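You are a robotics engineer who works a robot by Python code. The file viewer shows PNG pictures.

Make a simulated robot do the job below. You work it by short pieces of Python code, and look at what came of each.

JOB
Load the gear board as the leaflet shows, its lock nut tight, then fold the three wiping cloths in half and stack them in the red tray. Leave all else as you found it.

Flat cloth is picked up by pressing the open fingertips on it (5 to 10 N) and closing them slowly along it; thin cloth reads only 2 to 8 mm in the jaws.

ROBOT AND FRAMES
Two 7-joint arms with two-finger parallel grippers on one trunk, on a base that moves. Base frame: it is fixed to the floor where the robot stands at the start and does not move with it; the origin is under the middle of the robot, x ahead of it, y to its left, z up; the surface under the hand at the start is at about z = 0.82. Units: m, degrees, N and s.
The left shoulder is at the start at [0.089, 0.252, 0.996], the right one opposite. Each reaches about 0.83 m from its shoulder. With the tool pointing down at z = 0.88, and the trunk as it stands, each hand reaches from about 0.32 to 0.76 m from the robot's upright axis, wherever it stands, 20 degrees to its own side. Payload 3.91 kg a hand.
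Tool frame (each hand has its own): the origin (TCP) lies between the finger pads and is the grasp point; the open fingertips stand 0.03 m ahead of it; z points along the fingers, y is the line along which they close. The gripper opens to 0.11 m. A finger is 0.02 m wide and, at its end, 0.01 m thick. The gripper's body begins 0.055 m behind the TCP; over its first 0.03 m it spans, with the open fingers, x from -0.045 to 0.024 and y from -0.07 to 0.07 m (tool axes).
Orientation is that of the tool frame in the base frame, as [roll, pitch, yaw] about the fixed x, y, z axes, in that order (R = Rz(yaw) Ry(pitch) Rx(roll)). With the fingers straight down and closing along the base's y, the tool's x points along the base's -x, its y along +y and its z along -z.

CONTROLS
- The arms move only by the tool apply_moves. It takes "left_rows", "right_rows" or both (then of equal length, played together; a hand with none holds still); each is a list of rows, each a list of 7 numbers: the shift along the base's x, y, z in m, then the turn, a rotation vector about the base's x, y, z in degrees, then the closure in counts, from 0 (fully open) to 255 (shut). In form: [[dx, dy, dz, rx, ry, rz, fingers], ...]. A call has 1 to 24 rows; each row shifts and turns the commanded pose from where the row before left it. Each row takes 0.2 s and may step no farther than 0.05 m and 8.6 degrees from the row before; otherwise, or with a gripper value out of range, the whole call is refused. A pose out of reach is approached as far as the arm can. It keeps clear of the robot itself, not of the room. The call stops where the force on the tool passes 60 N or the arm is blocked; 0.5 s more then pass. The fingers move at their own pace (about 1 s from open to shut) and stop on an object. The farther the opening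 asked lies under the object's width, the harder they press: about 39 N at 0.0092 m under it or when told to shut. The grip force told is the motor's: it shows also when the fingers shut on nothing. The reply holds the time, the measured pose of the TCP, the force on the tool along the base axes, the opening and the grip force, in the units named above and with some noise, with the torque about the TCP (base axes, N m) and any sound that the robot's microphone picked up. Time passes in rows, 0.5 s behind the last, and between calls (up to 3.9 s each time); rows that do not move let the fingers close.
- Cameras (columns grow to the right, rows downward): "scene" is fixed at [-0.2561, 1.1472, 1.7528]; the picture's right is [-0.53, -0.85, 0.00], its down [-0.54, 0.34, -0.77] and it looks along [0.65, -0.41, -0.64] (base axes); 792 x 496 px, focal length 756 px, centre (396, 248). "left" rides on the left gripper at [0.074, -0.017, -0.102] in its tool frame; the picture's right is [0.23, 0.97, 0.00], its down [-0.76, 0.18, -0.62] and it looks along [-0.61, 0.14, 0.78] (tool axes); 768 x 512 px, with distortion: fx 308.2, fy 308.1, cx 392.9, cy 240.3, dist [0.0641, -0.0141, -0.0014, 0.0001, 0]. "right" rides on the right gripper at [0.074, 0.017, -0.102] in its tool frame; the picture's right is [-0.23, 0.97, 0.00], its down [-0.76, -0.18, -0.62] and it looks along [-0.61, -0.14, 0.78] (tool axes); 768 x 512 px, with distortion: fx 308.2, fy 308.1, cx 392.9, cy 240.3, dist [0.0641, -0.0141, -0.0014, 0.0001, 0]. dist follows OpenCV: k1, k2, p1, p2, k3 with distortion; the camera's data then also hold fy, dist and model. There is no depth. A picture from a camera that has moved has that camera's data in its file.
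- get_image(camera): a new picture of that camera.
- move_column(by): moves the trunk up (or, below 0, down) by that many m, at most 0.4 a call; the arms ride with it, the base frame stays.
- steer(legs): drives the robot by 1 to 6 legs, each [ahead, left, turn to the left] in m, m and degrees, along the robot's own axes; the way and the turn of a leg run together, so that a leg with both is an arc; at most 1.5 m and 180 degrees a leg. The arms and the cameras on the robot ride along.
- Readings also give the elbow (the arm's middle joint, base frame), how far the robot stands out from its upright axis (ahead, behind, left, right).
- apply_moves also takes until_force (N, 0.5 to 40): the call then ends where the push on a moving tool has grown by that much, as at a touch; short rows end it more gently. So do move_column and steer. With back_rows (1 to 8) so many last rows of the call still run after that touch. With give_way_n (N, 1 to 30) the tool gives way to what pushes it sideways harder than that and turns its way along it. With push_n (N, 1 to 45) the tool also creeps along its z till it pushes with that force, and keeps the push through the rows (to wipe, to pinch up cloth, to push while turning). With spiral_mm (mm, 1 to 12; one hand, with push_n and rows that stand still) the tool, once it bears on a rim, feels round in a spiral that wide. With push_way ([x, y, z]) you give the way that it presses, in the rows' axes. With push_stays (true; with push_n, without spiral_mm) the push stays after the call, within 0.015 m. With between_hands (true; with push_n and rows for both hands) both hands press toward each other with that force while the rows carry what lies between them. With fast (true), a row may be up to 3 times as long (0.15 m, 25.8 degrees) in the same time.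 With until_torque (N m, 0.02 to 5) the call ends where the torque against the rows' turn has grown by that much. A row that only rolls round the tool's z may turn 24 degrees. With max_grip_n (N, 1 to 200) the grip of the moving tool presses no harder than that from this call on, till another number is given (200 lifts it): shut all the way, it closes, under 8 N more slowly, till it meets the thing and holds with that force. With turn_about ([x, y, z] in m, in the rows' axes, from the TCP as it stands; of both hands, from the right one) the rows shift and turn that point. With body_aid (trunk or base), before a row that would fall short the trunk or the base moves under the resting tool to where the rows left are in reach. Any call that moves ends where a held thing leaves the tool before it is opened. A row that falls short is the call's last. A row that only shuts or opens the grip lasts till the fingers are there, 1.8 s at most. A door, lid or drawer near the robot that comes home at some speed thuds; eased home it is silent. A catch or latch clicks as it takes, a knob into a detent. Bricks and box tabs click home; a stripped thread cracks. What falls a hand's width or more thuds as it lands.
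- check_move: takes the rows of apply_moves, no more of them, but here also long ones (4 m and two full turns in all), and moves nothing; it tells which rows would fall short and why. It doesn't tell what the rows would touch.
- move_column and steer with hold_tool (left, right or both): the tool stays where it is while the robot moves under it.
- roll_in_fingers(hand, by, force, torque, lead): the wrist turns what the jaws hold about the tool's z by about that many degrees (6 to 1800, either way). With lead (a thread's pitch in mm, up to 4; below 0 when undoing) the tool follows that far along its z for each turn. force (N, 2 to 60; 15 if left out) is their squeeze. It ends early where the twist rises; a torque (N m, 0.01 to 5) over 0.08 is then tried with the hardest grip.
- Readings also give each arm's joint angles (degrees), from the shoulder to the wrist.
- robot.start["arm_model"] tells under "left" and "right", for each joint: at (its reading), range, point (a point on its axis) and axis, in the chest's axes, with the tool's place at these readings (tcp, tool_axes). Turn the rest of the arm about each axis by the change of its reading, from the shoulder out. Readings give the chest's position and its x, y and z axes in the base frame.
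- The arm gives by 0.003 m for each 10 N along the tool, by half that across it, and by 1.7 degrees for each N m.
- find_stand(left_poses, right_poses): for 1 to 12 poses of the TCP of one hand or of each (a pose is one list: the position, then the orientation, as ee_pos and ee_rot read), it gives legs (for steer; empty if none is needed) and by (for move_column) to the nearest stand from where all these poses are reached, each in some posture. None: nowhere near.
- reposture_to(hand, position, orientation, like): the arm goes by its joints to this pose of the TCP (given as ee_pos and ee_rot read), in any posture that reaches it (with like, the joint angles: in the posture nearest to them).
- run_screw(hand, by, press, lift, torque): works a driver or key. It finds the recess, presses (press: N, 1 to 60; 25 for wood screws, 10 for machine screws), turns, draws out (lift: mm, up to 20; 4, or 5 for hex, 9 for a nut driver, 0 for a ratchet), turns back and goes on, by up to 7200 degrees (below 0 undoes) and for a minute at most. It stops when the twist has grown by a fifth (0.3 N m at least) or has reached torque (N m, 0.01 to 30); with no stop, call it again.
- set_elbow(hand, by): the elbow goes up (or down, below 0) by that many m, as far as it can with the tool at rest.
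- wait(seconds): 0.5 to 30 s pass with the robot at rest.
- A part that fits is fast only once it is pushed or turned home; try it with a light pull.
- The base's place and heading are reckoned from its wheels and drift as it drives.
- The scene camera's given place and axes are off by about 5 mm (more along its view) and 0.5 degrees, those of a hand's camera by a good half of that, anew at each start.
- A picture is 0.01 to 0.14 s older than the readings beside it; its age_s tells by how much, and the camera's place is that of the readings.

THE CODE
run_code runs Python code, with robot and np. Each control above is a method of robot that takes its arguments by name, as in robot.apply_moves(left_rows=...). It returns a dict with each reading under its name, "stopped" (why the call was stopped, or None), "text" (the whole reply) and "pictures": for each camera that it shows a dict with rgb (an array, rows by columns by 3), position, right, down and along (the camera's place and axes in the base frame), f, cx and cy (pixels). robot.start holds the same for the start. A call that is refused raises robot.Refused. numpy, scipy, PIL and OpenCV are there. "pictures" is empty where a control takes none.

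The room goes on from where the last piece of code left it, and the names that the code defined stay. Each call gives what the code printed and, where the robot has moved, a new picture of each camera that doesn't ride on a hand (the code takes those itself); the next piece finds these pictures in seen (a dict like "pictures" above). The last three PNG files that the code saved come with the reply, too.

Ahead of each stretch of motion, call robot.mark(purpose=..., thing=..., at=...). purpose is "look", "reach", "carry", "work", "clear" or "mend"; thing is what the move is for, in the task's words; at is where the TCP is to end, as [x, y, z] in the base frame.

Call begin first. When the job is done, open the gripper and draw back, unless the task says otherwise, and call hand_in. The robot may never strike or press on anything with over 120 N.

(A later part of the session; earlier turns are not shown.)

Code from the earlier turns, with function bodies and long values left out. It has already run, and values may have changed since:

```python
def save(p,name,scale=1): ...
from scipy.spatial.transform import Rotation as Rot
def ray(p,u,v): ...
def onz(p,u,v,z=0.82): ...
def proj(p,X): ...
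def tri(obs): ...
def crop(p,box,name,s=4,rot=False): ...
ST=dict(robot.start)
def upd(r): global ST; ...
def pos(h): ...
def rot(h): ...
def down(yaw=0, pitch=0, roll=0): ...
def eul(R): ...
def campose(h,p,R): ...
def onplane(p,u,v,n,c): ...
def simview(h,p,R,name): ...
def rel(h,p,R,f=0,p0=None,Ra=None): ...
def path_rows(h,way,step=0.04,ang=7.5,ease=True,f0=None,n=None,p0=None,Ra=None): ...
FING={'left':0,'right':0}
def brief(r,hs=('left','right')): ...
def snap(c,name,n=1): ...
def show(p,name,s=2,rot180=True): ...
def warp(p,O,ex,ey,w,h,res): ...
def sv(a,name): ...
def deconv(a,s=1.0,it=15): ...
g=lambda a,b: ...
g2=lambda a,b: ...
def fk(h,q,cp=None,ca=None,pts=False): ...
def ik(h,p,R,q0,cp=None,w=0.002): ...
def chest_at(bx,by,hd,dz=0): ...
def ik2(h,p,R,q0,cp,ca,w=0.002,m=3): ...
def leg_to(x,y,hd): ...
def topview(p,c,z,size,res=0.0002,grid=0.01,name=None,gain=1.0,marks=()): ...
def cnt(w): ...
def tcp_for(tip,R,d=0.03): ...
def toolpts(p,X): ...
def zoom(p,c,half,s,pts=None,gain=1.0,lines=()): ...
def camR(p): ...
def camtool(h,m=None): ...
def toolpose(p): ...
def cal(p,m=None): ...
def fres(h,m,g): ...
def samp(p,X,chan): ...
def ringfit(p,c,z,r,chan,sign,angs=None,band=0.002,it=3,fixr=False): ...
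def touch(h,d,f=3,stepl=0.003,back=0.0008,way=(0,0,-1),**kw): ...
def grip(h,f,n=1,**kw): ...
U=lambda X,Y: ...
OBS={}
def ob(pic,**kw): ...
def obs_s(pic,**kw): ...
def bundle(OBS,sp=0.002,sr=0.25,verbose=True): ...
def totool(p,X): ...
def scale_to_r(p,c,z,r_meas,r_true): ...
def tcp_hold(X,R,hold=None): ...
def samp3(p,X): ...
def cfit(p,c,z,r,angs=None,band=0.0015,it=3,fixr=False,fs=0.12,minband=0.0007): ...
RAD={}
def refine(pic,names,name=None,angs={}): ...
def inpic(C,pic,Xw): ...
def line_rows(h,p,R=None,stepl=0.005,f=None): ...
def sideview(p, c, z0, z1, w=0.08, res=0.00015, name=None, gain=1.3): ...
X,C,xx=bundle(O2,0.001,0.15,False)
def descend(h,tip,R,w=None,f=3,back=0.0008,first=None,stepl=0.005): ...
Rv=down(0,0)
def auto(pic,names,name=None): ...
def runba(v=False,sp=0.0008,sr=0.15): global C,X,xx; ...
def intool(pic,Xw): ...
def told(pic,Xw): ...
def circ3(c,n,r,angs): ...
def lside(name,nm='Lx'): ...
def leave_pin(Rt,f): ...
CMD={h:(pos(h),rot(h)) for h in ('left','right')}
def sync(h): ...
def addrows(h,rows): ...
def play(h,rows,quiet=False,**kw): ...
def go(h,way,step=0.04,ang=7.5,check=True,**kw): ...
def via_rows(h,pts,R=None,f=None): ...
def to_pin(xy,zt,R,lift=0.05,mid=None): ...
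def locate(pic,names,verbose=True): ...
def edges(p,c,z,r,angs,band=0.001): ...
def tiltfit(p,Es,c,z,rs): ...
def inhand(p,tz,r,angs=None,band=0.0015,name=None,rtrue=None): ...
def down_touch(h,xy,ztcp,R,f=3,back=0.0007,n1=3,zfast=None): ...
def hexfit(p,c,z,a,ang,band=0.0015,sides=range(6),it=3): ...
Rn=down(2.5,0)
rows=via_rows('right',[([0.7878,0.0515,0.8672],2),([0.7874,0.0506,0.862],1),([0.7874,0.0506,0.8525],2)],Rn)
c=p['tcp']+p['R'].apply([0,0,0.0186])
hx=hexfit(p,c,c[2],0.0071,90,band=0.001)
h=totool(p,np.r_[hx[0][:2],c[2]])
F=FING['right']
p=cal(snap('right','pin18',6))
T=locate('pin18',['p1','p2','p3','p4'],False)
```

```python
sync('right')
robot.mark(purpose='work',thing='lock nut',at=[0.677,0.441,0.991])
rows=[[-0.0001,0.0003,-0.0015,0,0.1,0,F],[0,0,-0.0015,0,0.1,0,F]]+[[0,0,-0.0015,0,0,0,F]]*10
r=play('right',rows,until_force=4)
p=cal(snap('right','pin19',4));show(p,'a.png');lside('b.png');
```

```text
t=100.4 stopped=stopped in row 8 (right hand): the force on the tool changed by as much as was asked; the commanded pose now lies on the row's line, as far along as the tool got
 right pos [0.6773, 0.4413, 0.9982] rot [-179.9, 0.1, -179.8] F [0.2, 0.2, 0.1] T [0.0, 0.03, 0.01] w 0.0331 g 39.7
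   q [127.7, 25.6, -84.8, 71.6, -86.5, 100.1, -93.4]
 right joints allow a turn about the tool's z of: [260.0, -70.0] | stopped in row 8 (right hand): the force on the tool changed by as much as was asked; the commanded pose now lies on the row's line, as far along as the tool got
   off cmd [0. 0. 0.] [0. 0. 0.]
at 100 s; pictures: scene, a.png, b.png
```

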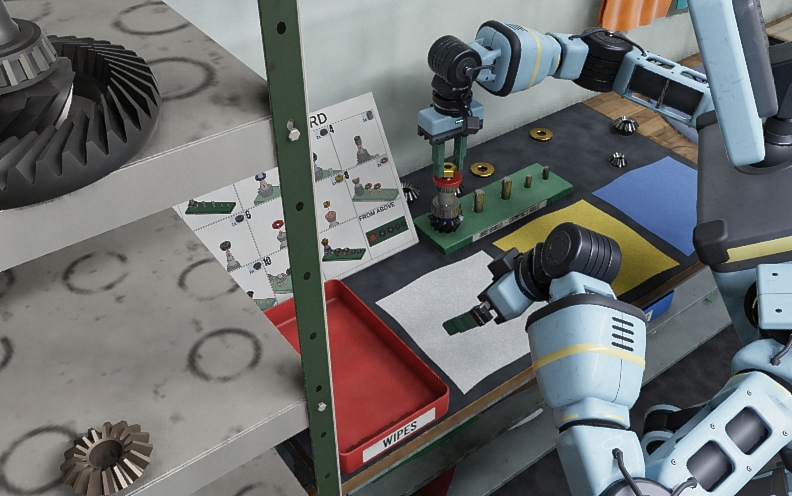

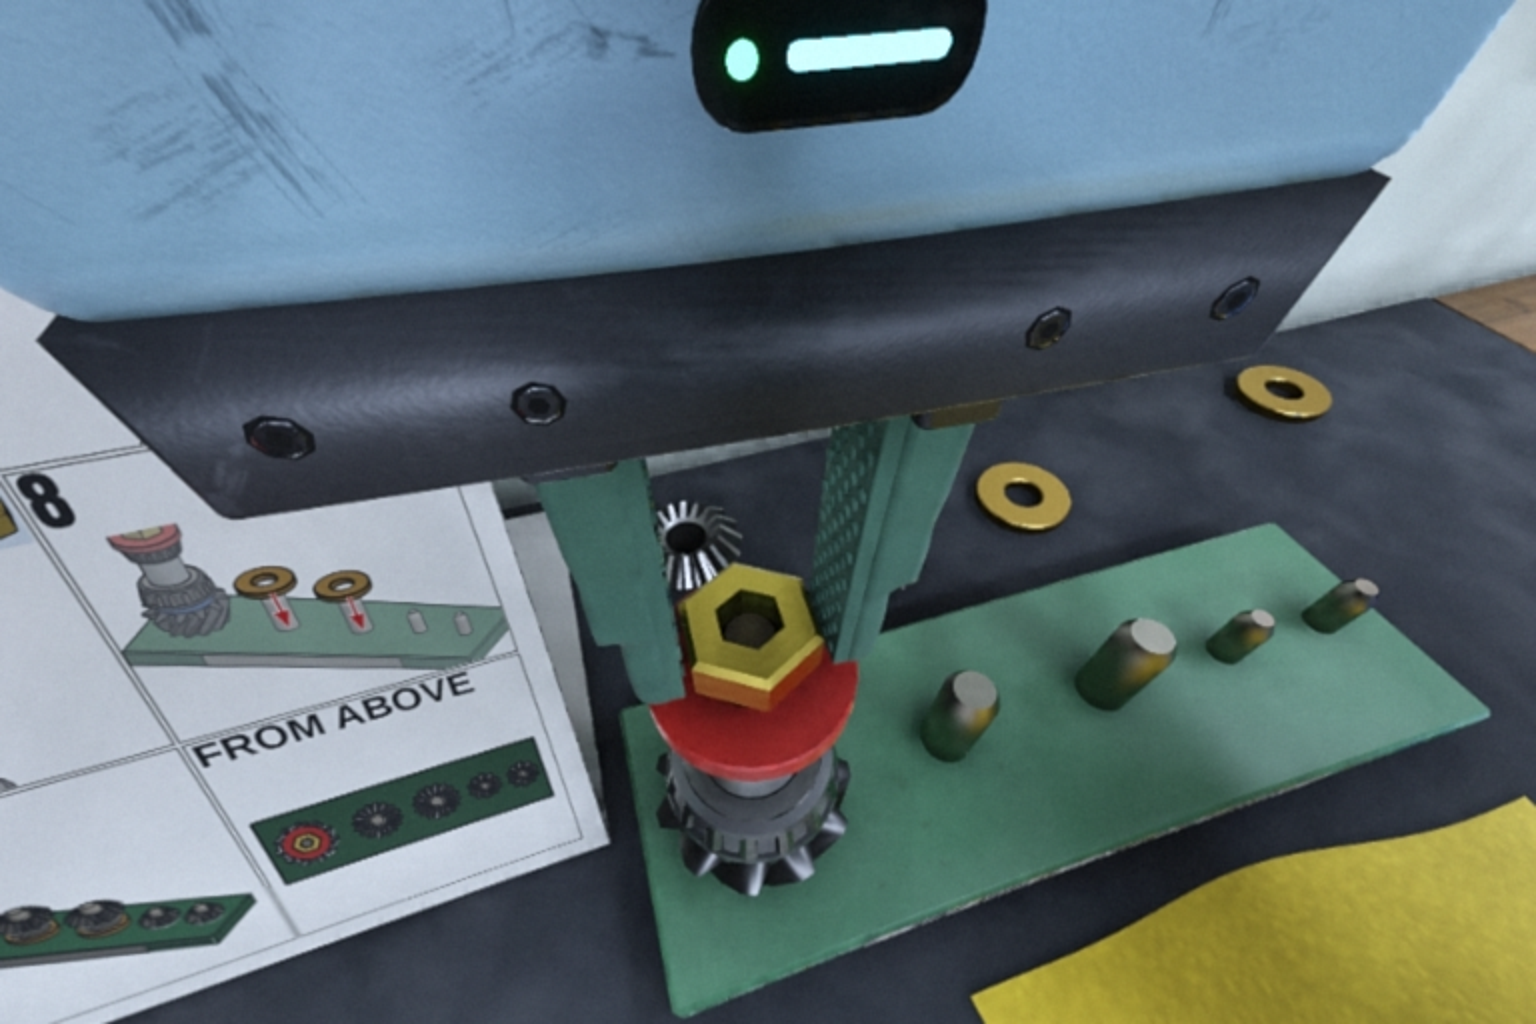

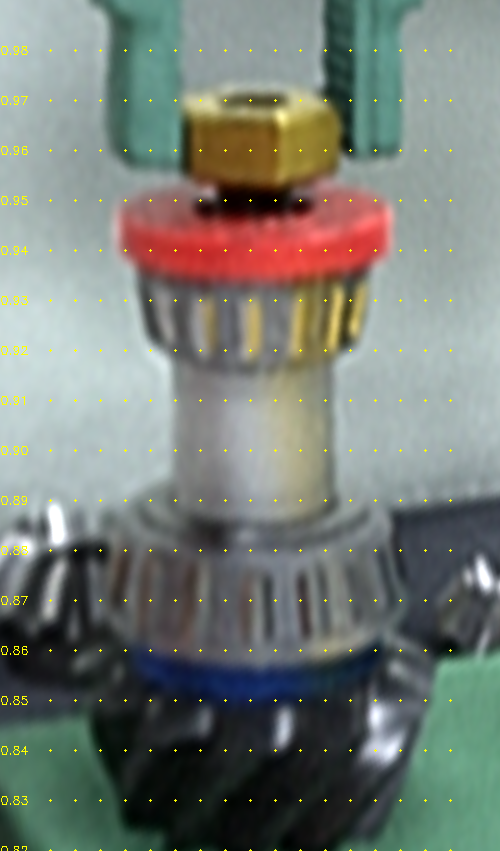

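```python
z0=pos('right')[2];ax=rot('right').apply([0,0,1]);print(ax)
ax=np.array([0,0,-1.])
rows=[[0,0,0]+list(ax*a)+[F] for a in [8]+[15]*14+[8]]
print(robot.check_move(right_rows=rows)['text'])
r=play('right',rows,push_n=3,until_torque=0.3)
print('dz',pos('right')[2]-z0)
p=cal(snap('right','pin20',4));show(p,'a.png');lside('b.png');
```

```text
[ 0.0018 -0.0017 -1.    ]
every row is in reach
t=104.0 stopped=None
 right pos [0.6781, 0.4407, 0.9972] rot [-179.7, -0.3, -46.2] F [2.3, -1.3, 2.7] T [-0.04, -0.04, 0.03] w 0.0331 g 38.5
   q [128.3, 25.8, -86.1, 71.9, -86.0, 99.2, 133.0]
 right joints allow a turn about the tool's z of: [40.0, -300.0]
   off cmd [0. 0. 0.] [0. 0. 0.]
dz -0.0010000000000000009
at 104 s; pictures: scene, a.png, b.png
```

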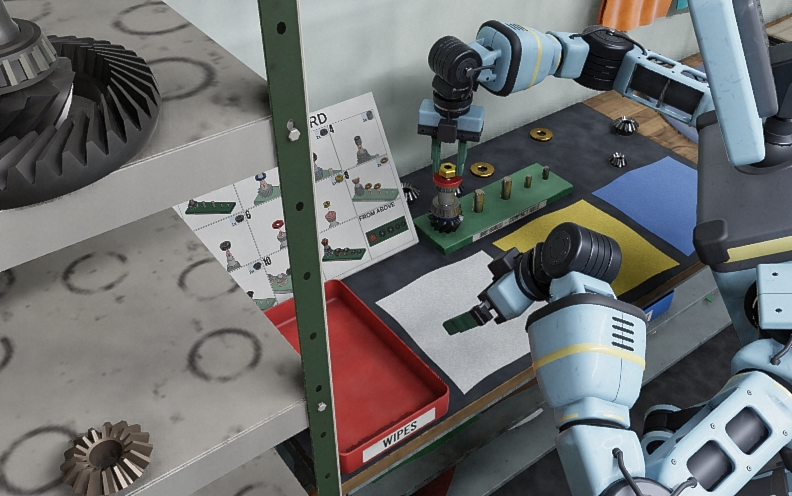

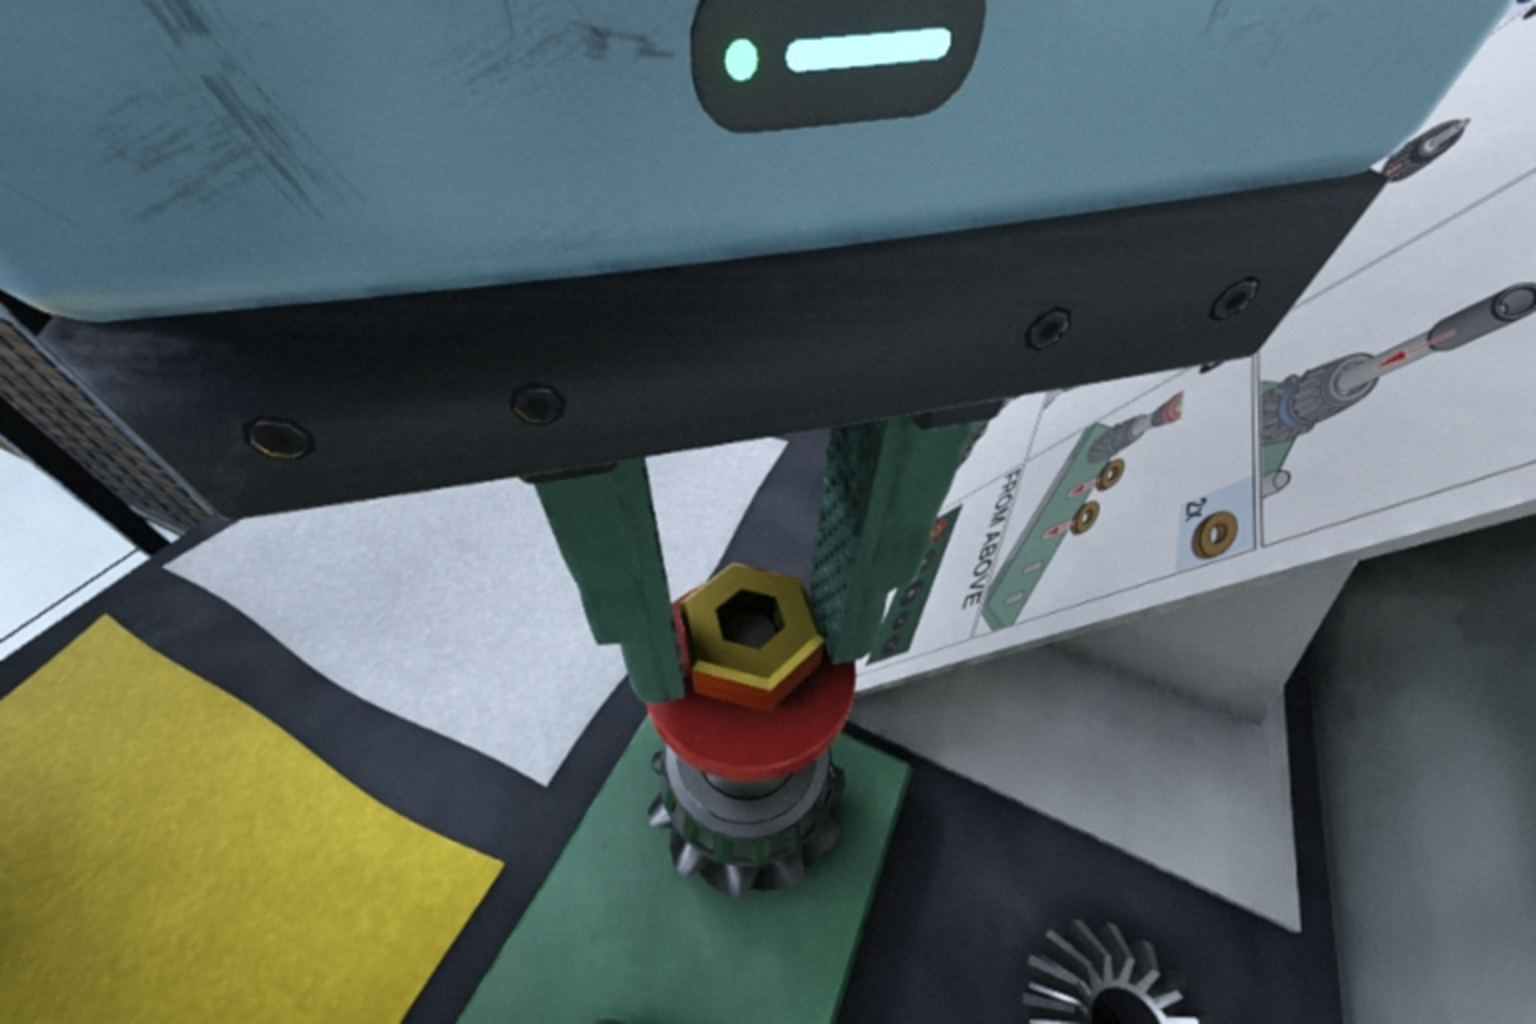

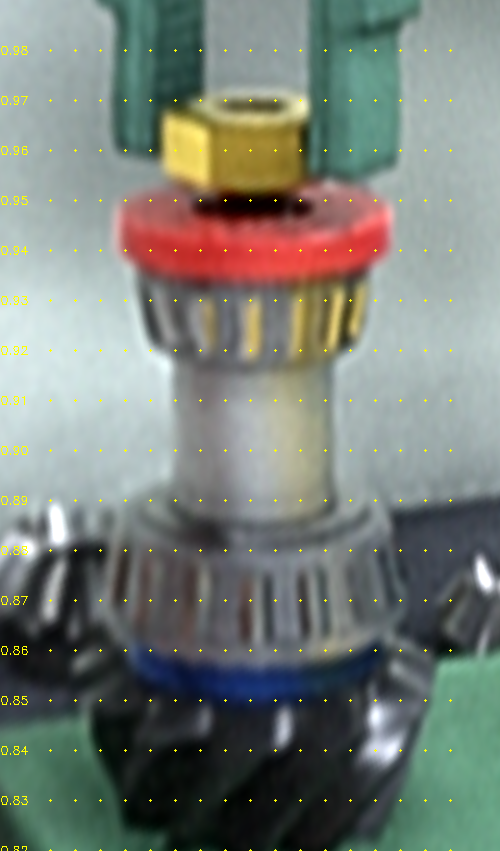

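```python
r=upd(robot.roll_in_fingers(hand='right',by=1800,force=20,lead=1.75));print(r['text']);sync('right')
p=cal(snap('right','pin21',4));show(p,'a.png');lside('b.png');
```

```text
time_s: 163.5
left_ee_pos: [0.309, 0.6398, 1.0295]
left_ee_rot: [-179.8, 40.3, -161.5]
left_ft_force: [1.7, -0.5, 1.4]
left_mean force: [1.54, -0.5, 1.32]
left_torque: [0.02, 0.31, 0.07]
left_width: 0.1099
left_gripper_force: 0.0
left_joint angles: [103.8, 61.7, -52.0, 138.0, -109.2, 85.6, -130.6]
left_elbow: [-0.0551, 0.7439, 1.0572]
right_ee_pos: [0.6778, 0.4417, 0.9923]
right_ee_rot: [180.0, 0.2, 103.9]
right_ft_force: [-0.2, 0.3, -0.1]
right_mean force: [-0.04, 0.15, 0.01]
right_torque: [-0.04, -0.02, 0.0]
right_width: 0.0516
right_gripper_force: 0.0
right_joint angles: [120.8, 24.5, -73.6, 71.6, -95.1, 106.0, -17.3]
right_elbow: [0.631, 0.148, 1.101]
trunk travel left (down, up): [-0.355, 0.16]
robot x, y, heading: [0.1005, 0.1761, 40.3]
stands out: [0.68, 0.3, 0.6, 0.44]
chest position: [0.1421, 0.2115, 1.1008]
chest axes: [[0.658, 0.5573, -0.5065], [-0.6463, 0.7631, 0.0], [0.3865, 0.3273, 0.8622]]
fingers rolled: 1228.0
strokes: 10
stopped: it turns too hard, or the strokes slip, at about 0.65 N m
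at 164 s; pictures: scene, a.png, b.png
```

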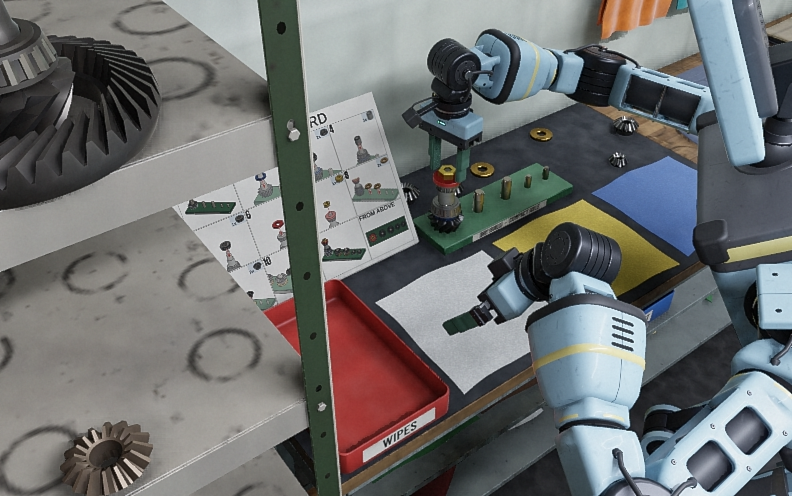

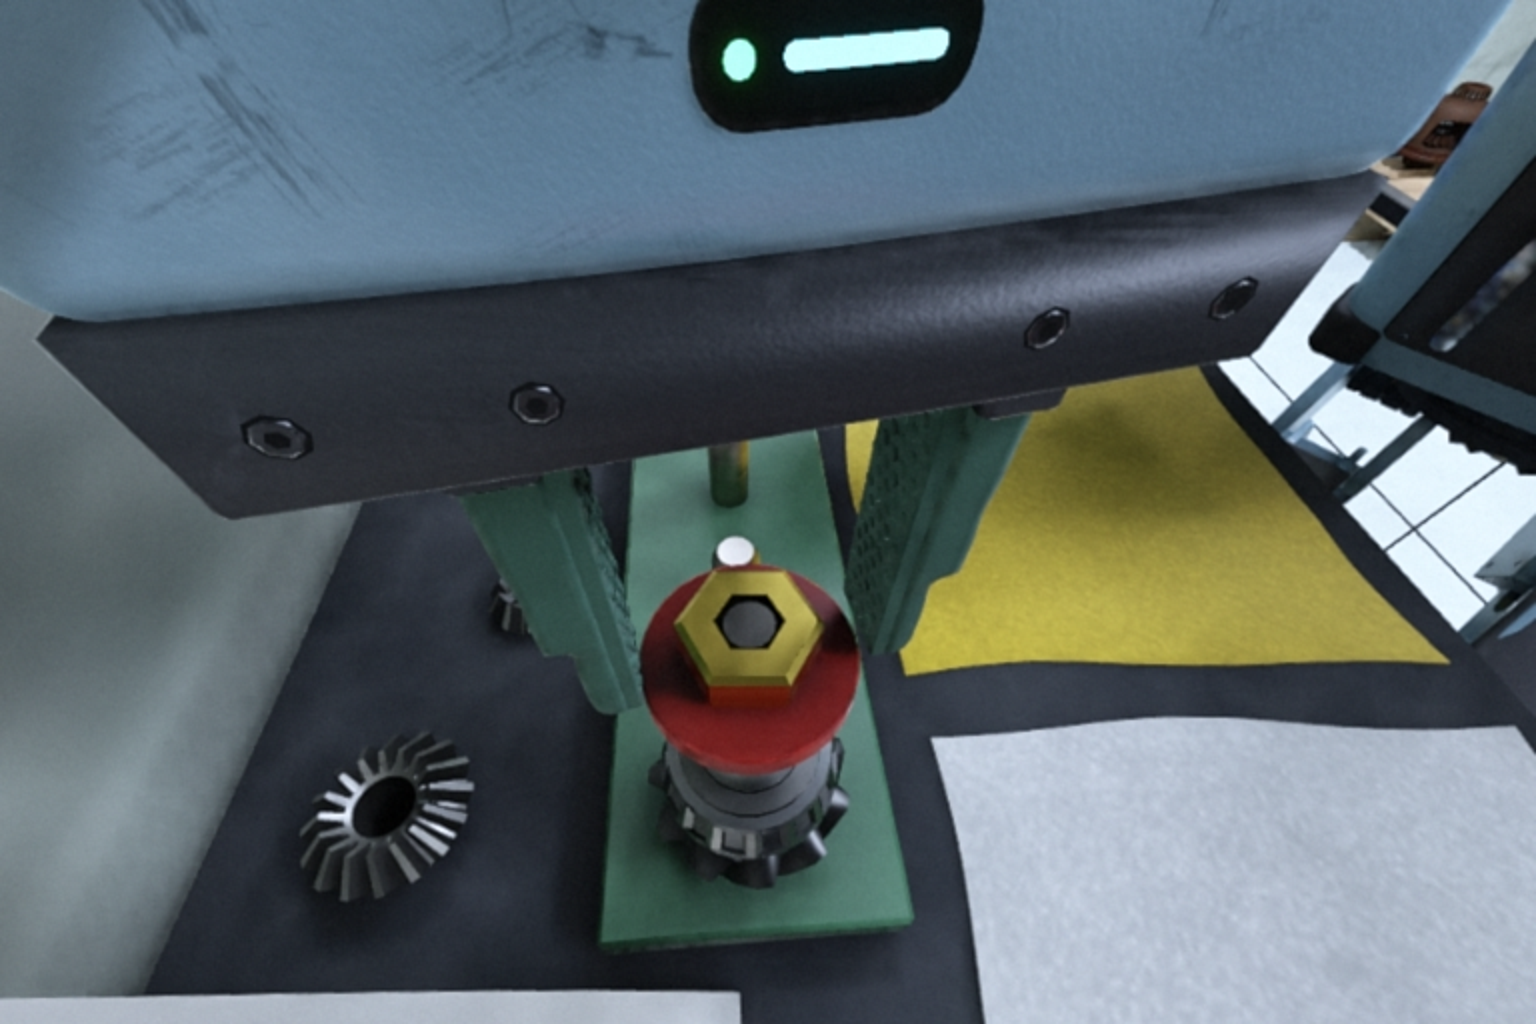

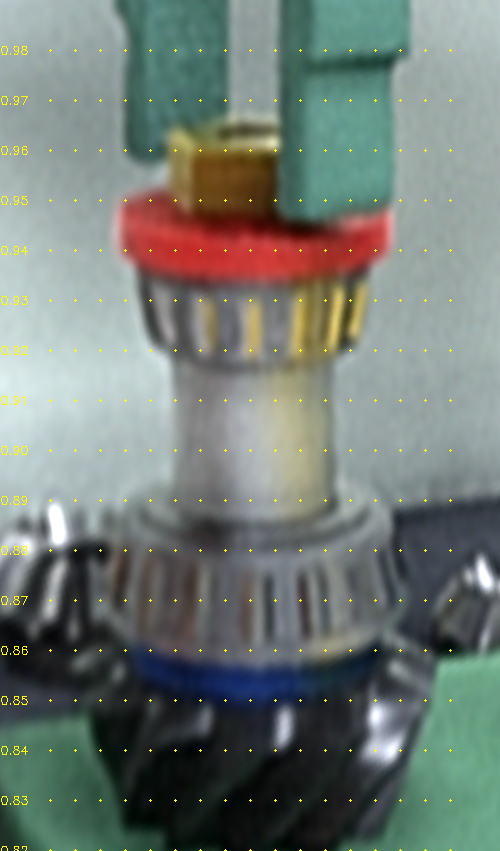

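```python
def nutang(p):
    c=p['tcp']+[0,0,0];z=0.9725
    best=min((hexfit(p,[0.6772,0.4413],z,0.0071,a,band=0.001) for a in (0,15,30,45)),key=lambda t:t[1]);return best[0][3]%60,best
print(nutang(cal('pin21')))
FING['right']=cnt(0.0516)
grip('right',255,max_grip_n=200)
yaw0=ST['right_ee_rot'][2]
r=play('right',[[0,0,0,0,0,-2.0,255]]*16,until_torque=0.9)
print('turned',yaw0-ST['right_ee_rot'][2])
p=cal(snap('right','pin22',4));show(p,'a.png');print(nutang(p))
```

```text
(np.float64(30.557067352706564), (array([ 0.6772,  0.4416,  0.0071, 30.5571]), np.float64(0.03689577189842138)))
t=164.3 stopped=None
 right pos [0.6778, 0.4417, 0.9923] rot [179.9, 0.2, 104.0] F [0.0, 0.3, -0.1] T [-0.04, -0.01, 0.01] w 0.0325 g 38.6
   q [120.8, 24.5, -73.6, 71.6, -95.1, 106.0, -17.3]
 right joints allow a turn about the tool's z of: [190.0, -150.0]
   off cmd [0. 0. 0.] [ 0.02 -0.1   0.1 ]
t=168.2 stopped=None
 right pos [0.678, 0.4417, 0.9923] rot [179.7, 0.1, 73.1] F [1.0, 0.7, -0.2] T [-0.05, -0.04, 0.53] w 0.0325 g 38.8
   q [122.6, 25.0, -76.8, 71.7, -92.9, 104.2, 13.7]
 right joints allow a turn about the tool's z of: [160.0, -180.0]
   off cmd [0.2 0.  0. ] [ 0.01 -0.32  1.2 ]
turned 30.900000000000006
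(np.float64(30.004243947947415), (array([ 0.6771,  0.4415,  0.0071, 30.0042]), np.float64(0.04570857527973985)))
at 168 s; pictures: scene, a.png
```

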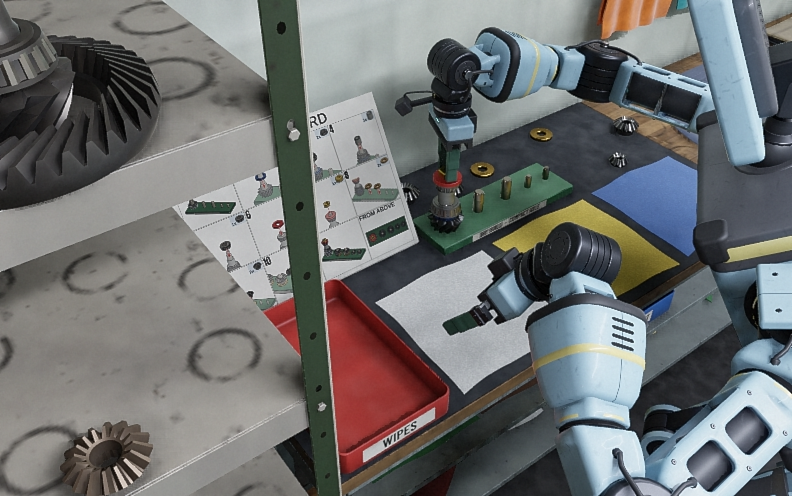

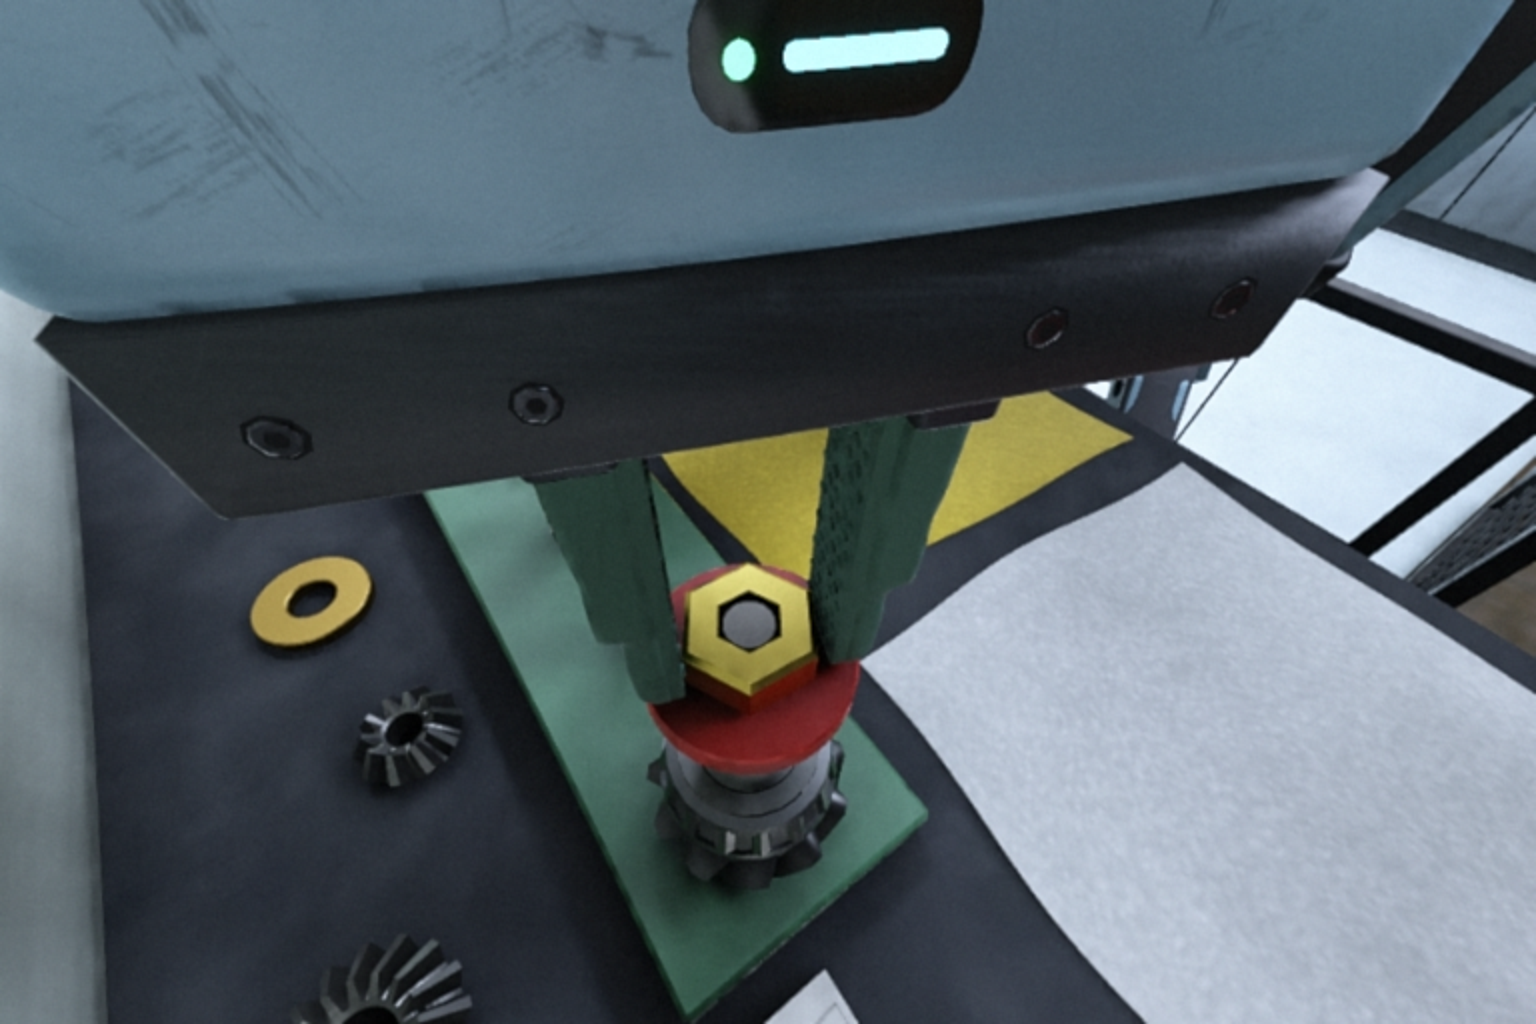

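```python
robot.mark(purpose='clear',thing='lock nut',at=[0.678,0.441,1.02])
f=cnt(0.066)
grip('right',f,quiet=True);sync('right')
Rg=down(25,12)
way=[([0.678,0.4417,1.02],rot('right'),f),([0.71,0.36,1.025],down(-55,4),f),([0.785,0.25,0.94],down(15,11),f),(tcp_for([0.8106,0.2434,0.848],Rg),Rg,f)]
rows=path_rows('right',way,p0=CMD['right'][0],Ra=CMD['right'][1],ang=8.2);print(len(rows))
robot.mark(purpose='reach',thing='brass washer',at=list(tcp_for([0.8106,0.2434,0.823],Rg)))
go('right',way,ang=8.2)
p=cal(snap('right','g1_h',6));show(p,'a.png')
z=0.8265;c=onz(p,*proj(p,X['gold1'])[0],z)
f1=cfit(p,c,z,0.0257,25+np.r_[-60:60:3],band=0.002);f2=cfit(p,c,z,0.0108,25+np.r_[100:260:4],band=0.002);print(f1,f2)
topview(p,c,z,0.08,0.0001,0.005,'b.png',1.3,[f1[:3],f2[:3]]);
```

```text
19
t=173.4 stopped=None
 right pos [0.8041, 0.2406, 0.8771] rot [-179.6, 12.3, -155.0] F [-0.1, 0.4, 0.0] T [-0.06, -0.03, -0.01] w 0.0655 g 0.1
   q [118.0, 60.4, -91.4, 91.5, -100.6, 78.4, -132.3]
 right joints allow a turn about the tool's z of: [300.0, -40.0]
   off cmd [-0.8 -0.2 -0.2] [-0.23 -0.44 -0.08]
[0.8109 0.2422 0.0258 0.0001] [0.8118 0.2427 0.0118 0.0001]
at 173 s; pictures: scene, a.png, b.png
```

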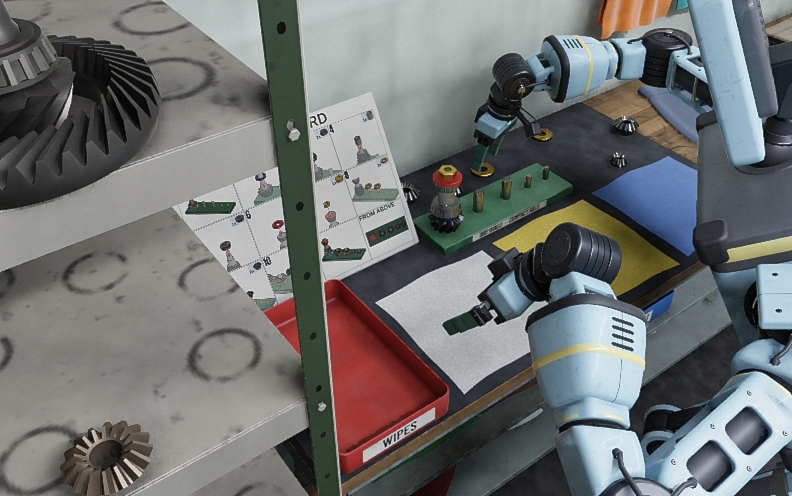

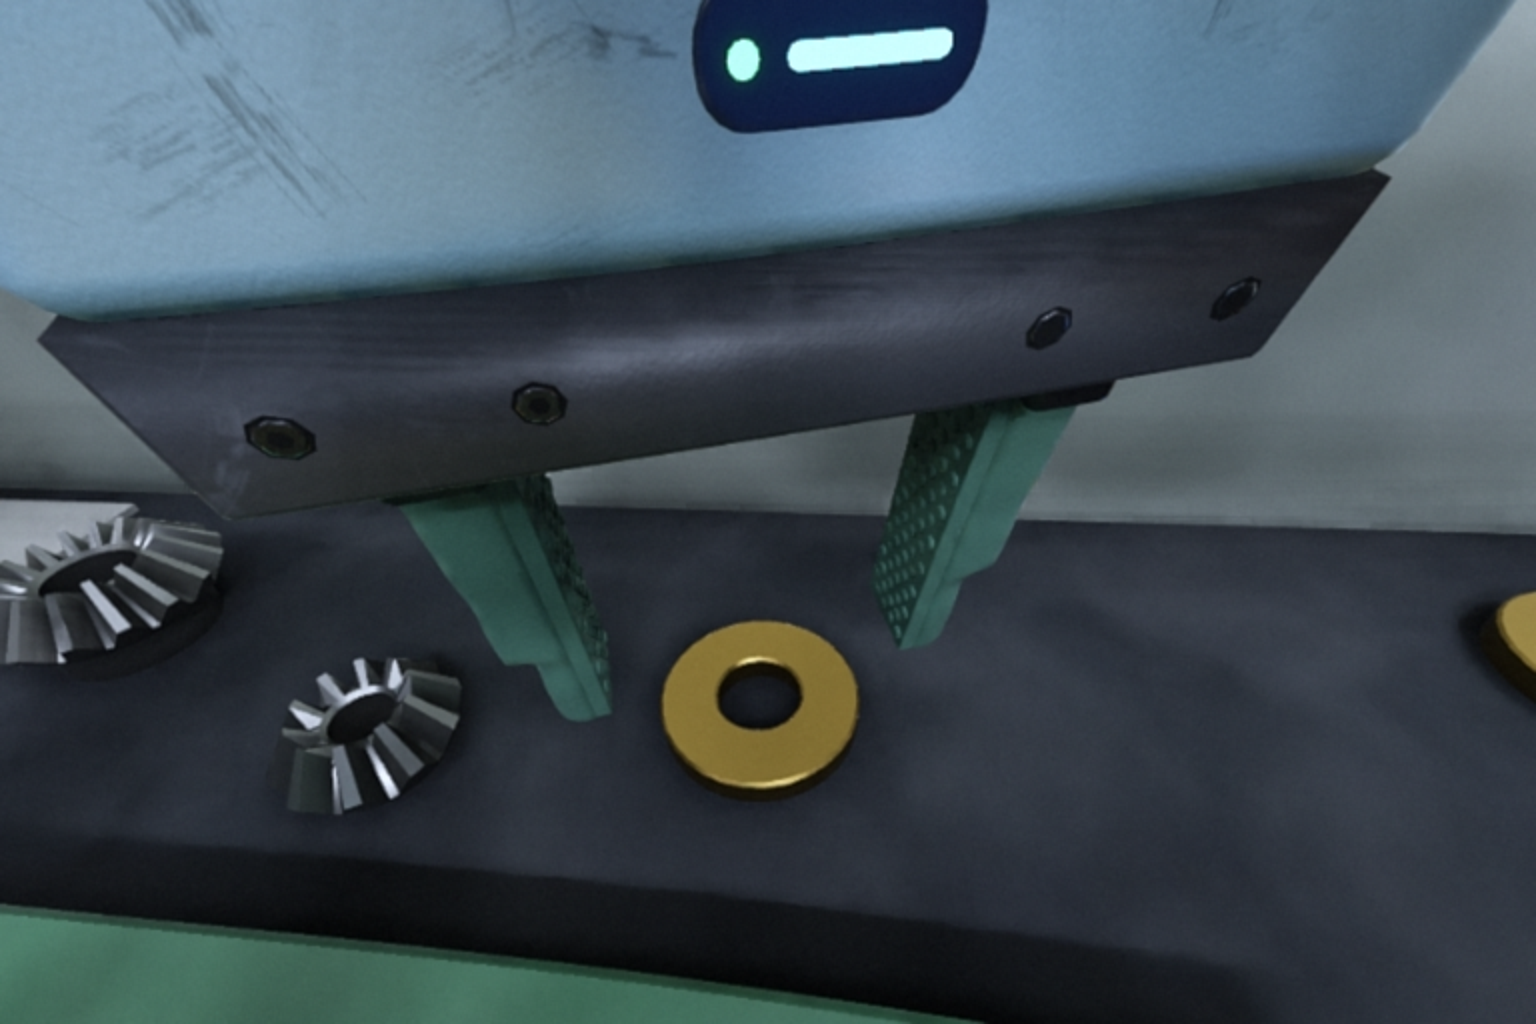

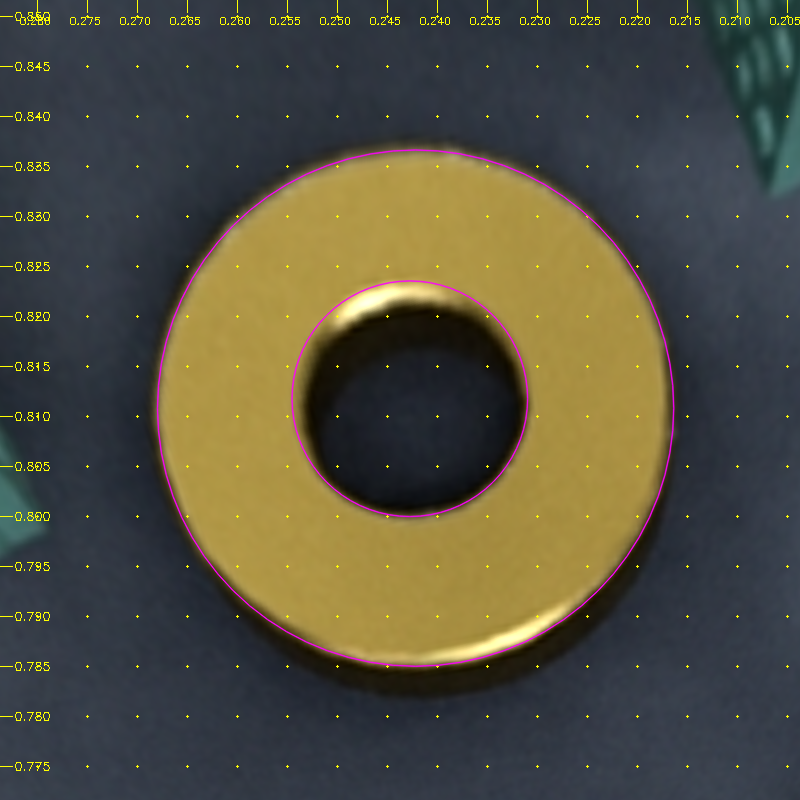

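```python
t=tcp_for([0.8137,0.2436,0.821],Rg)
down_touch('right',t[:2],t[2],Rg)
print('low corner',pos('right')+rot('right').apply([0.01,0,0.03]))
grip('right',cnt(0.038))
p=cal(snap('right','g1_g',6))
def inhand2(p,z,r,angs,c=None,name=None,rtrue=None):
    c=(p['tcp']+p['R'].apply([0,0,0.026]))[:2] if c is None else c
    f1=cfit(p,c,z,r,angs,band=0.0035,it=5);Xw=np.r_[f1[:2],z]
    if rtrue: Xw=scale_to_r(p,f1,z,f1[2],rtrue)
    h=totool(p,Xw);print('fit',f1,'world',Xw,'in tool',h)
    if name: topview(p,f1,z,0.07,0.00009,0.005,name,1.4,[f1[:3]])
    return h
AN=np.r_[-55:55:2,125:235:2]
HOLD=inhand2(p,0.8262,0.0258,25+AN,c=[0.811,0.2423],name='a.png')
```

```text
t=175.6 stopped=None
 right pos [0.8074, 0.2412, 0.8515] rot [-179.7, 12.3, -155.1] F [-0.4, 0.3, 0.1] T [-0.05, -0.06, -0.02] w 0.0655 g 0.0
   q [115.3, 59.8, -92.0, 90.0, -101.9, 75.4, -132.4]
 right joints allow a turn about the tool's z of: [310.0, -40.0]
   off cmd [-0.6  0.2  0.5] [-0.14 -0.4  -0.16]
low corner [0.8044 0.2396 0.8201]
t=176.2 stopped=None
 right pos [0.8075, 0.241, 0.8516] rot [-179.7, 12.3, -155.1] F [0.0, -0.3, 0.1] T [-0.01, -0.04, -0.01] w 0.0510 g 39.6
   q [115.3, 59.8, -92.0, 90.0, -101.9, 75.4, -132.5]
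 right joints allow a turn about the tool's z of: [310.0, -40.0]
   off cmd [-0.5  0.   0.6] [-0.14 -0.4  -0.16]
fit [0.8117 0.243  0.0259 0.0001] world [0.8117 0.243  0.8262] in tool [0.0011 0.0001 0.0256]
at 176 s; pictures: scene, a.png
```

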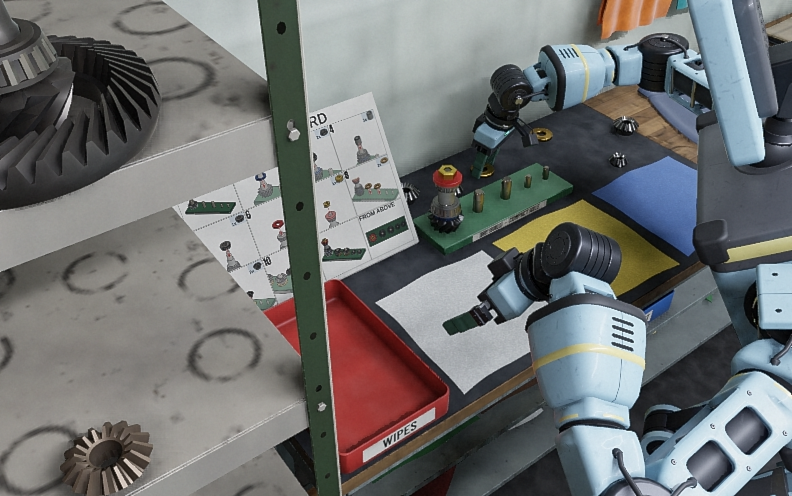

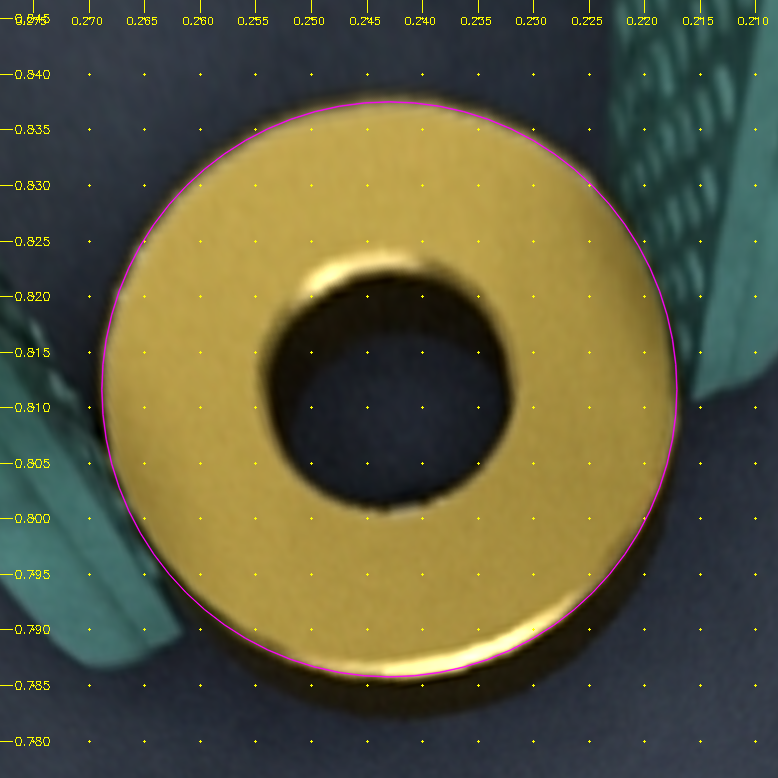

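```python
sync('right');F=FING['right'];Rz_=lambda a:Rot.from_euler('z',a,degrees=True)
Rgr=rot('right');Rp=Rz_(35)*Rgr
way=[(pos('right')+[-0.005,0.003,0.055],Rz_(4)*Rgr,F),(tcp_hold([0.715,0.325,0.918],Rz_(30)*Rgr),Rz_(30)*Rgr,F),(tcp_hold([0.6819,0.3561,0.900],Rp),Rp,F)]
robot.mark(purpose='carry',thing='brass washer',at=list(tcp_hold([0.6819,0.3561,0.848],Rp)))
go('right',way,step=0.035)
p=cal(snap('right','g1_p',8));show(p,'a.png')
topview(p,X['p1'],0.888,0.05,0.00007,0.005,'b.png',1.4,[(X['p1'][0],X['p1'][1],0.0076)]);
```

```text
t=178.2 stopped=None
 right pos [0.6798, 0.3526, 0.9244] rot [-179.8, 12.0, -120.2] F [0.1, 0.3, -1.4] T [-0.04, 0.0, 0.0] w 0.0508 g 39.4
   q [121.1, 48.8, -87.5, 102.7, -95.9, 82.9, -145.4]
 right joints allow a turn about the tool's z of: [320.0, -20.0]
   off cmd [ 0.2  0.2 -0.8] [-0.21  0.24 -0.08]
at 178 s; pictures: scene, a.png, b.png
```

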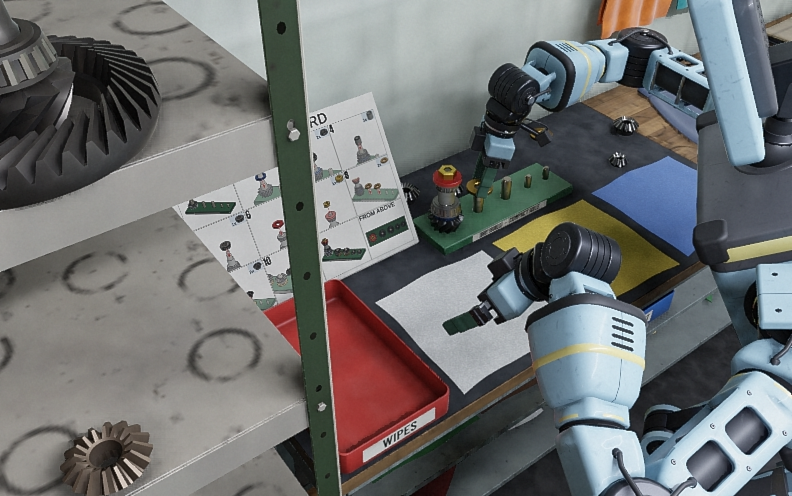

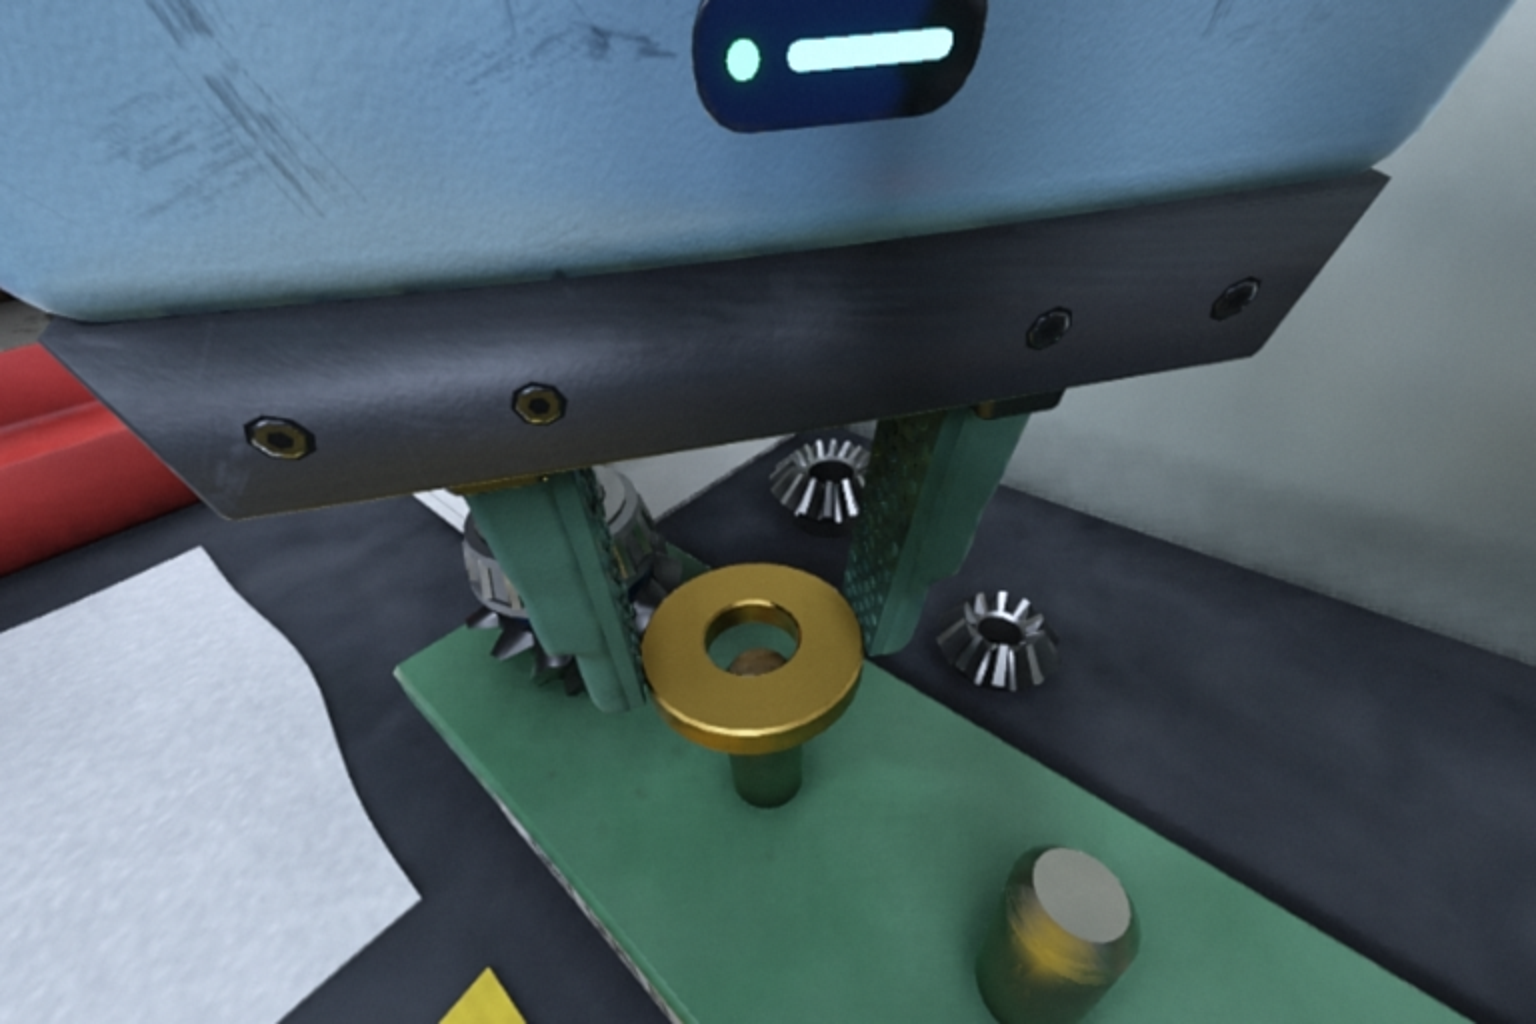

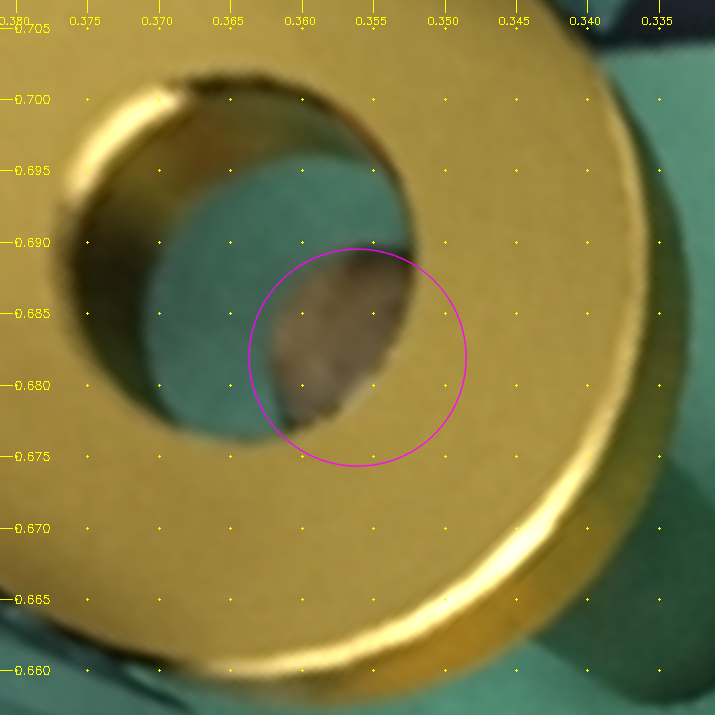

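```python
p=cal('g1_p')
for z in (0.886,0.888):
    a=cfit(p,onz(p,*proj(p,[0.6823,0.3545,0.888])[0],z),z,0.0076,np.r_[10:120:2],band=0.001,fixr=True);b=cfit(p,onz(p,*U(1082,895),z),z,0.0076)
    print(z,a,b,'d',a[:2]-b[:2],'model d',(X['p1']-X['p2'])[:2], 'radius in earlier views',[round(RAD[(k,'p2')]*(cal(k)['position'][2]-0.8882),5) for k in ('pin1','pin2','pin3','pin6')])
z=(p['tcp']+p['R'].apply(HOLD))[2]
h=inhand2(p,z,0.0259,60+AN)
print(tri([(p,*proj(p,np.r_[b[:2],0.888])[0]),(cal('pin1'),*OBS[('pin1','p2')])]))
topview(p,X['p1'],0.841,0.05,0.00007,0.005,'b.png',1.6,[(0.6823,0.3545,0.010)]);
```

```text
0.886 [0.6833 0.3561 0.0076 0.0002] [0.6899 0.2807 0.0077 0.    ] d [-0.0066  0.0754] model d [-0.0052  0.0747] radius in earlier views [np.float64(0.00763), np.float64(0.00772), np.float64(0.00775), np.float64(0.00768)]
0.888 [0.6821 0.3548 0.0076 0.0001] [0.6887 0.2808 0.0075 0.    ] d [-0.0066  0.0741] model d [-0.0052  0.0747] radius in earlier views [np.float64(0.00763), np.float64(0.00772), np.float64(0.00775), np.float64(0.00768)]
fit [0.6819 0.3566 0.0258 0.0001] world [0.6819 0.3566 0.8995] in tool [0.0011 0.     0.0256]
(array([0.6873, 0.2811, 0.889 ]), [np.float64(0.0008142426429291411), np.float64(0.0008142426429290531)])
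at 178 s; pictures: b.png
```

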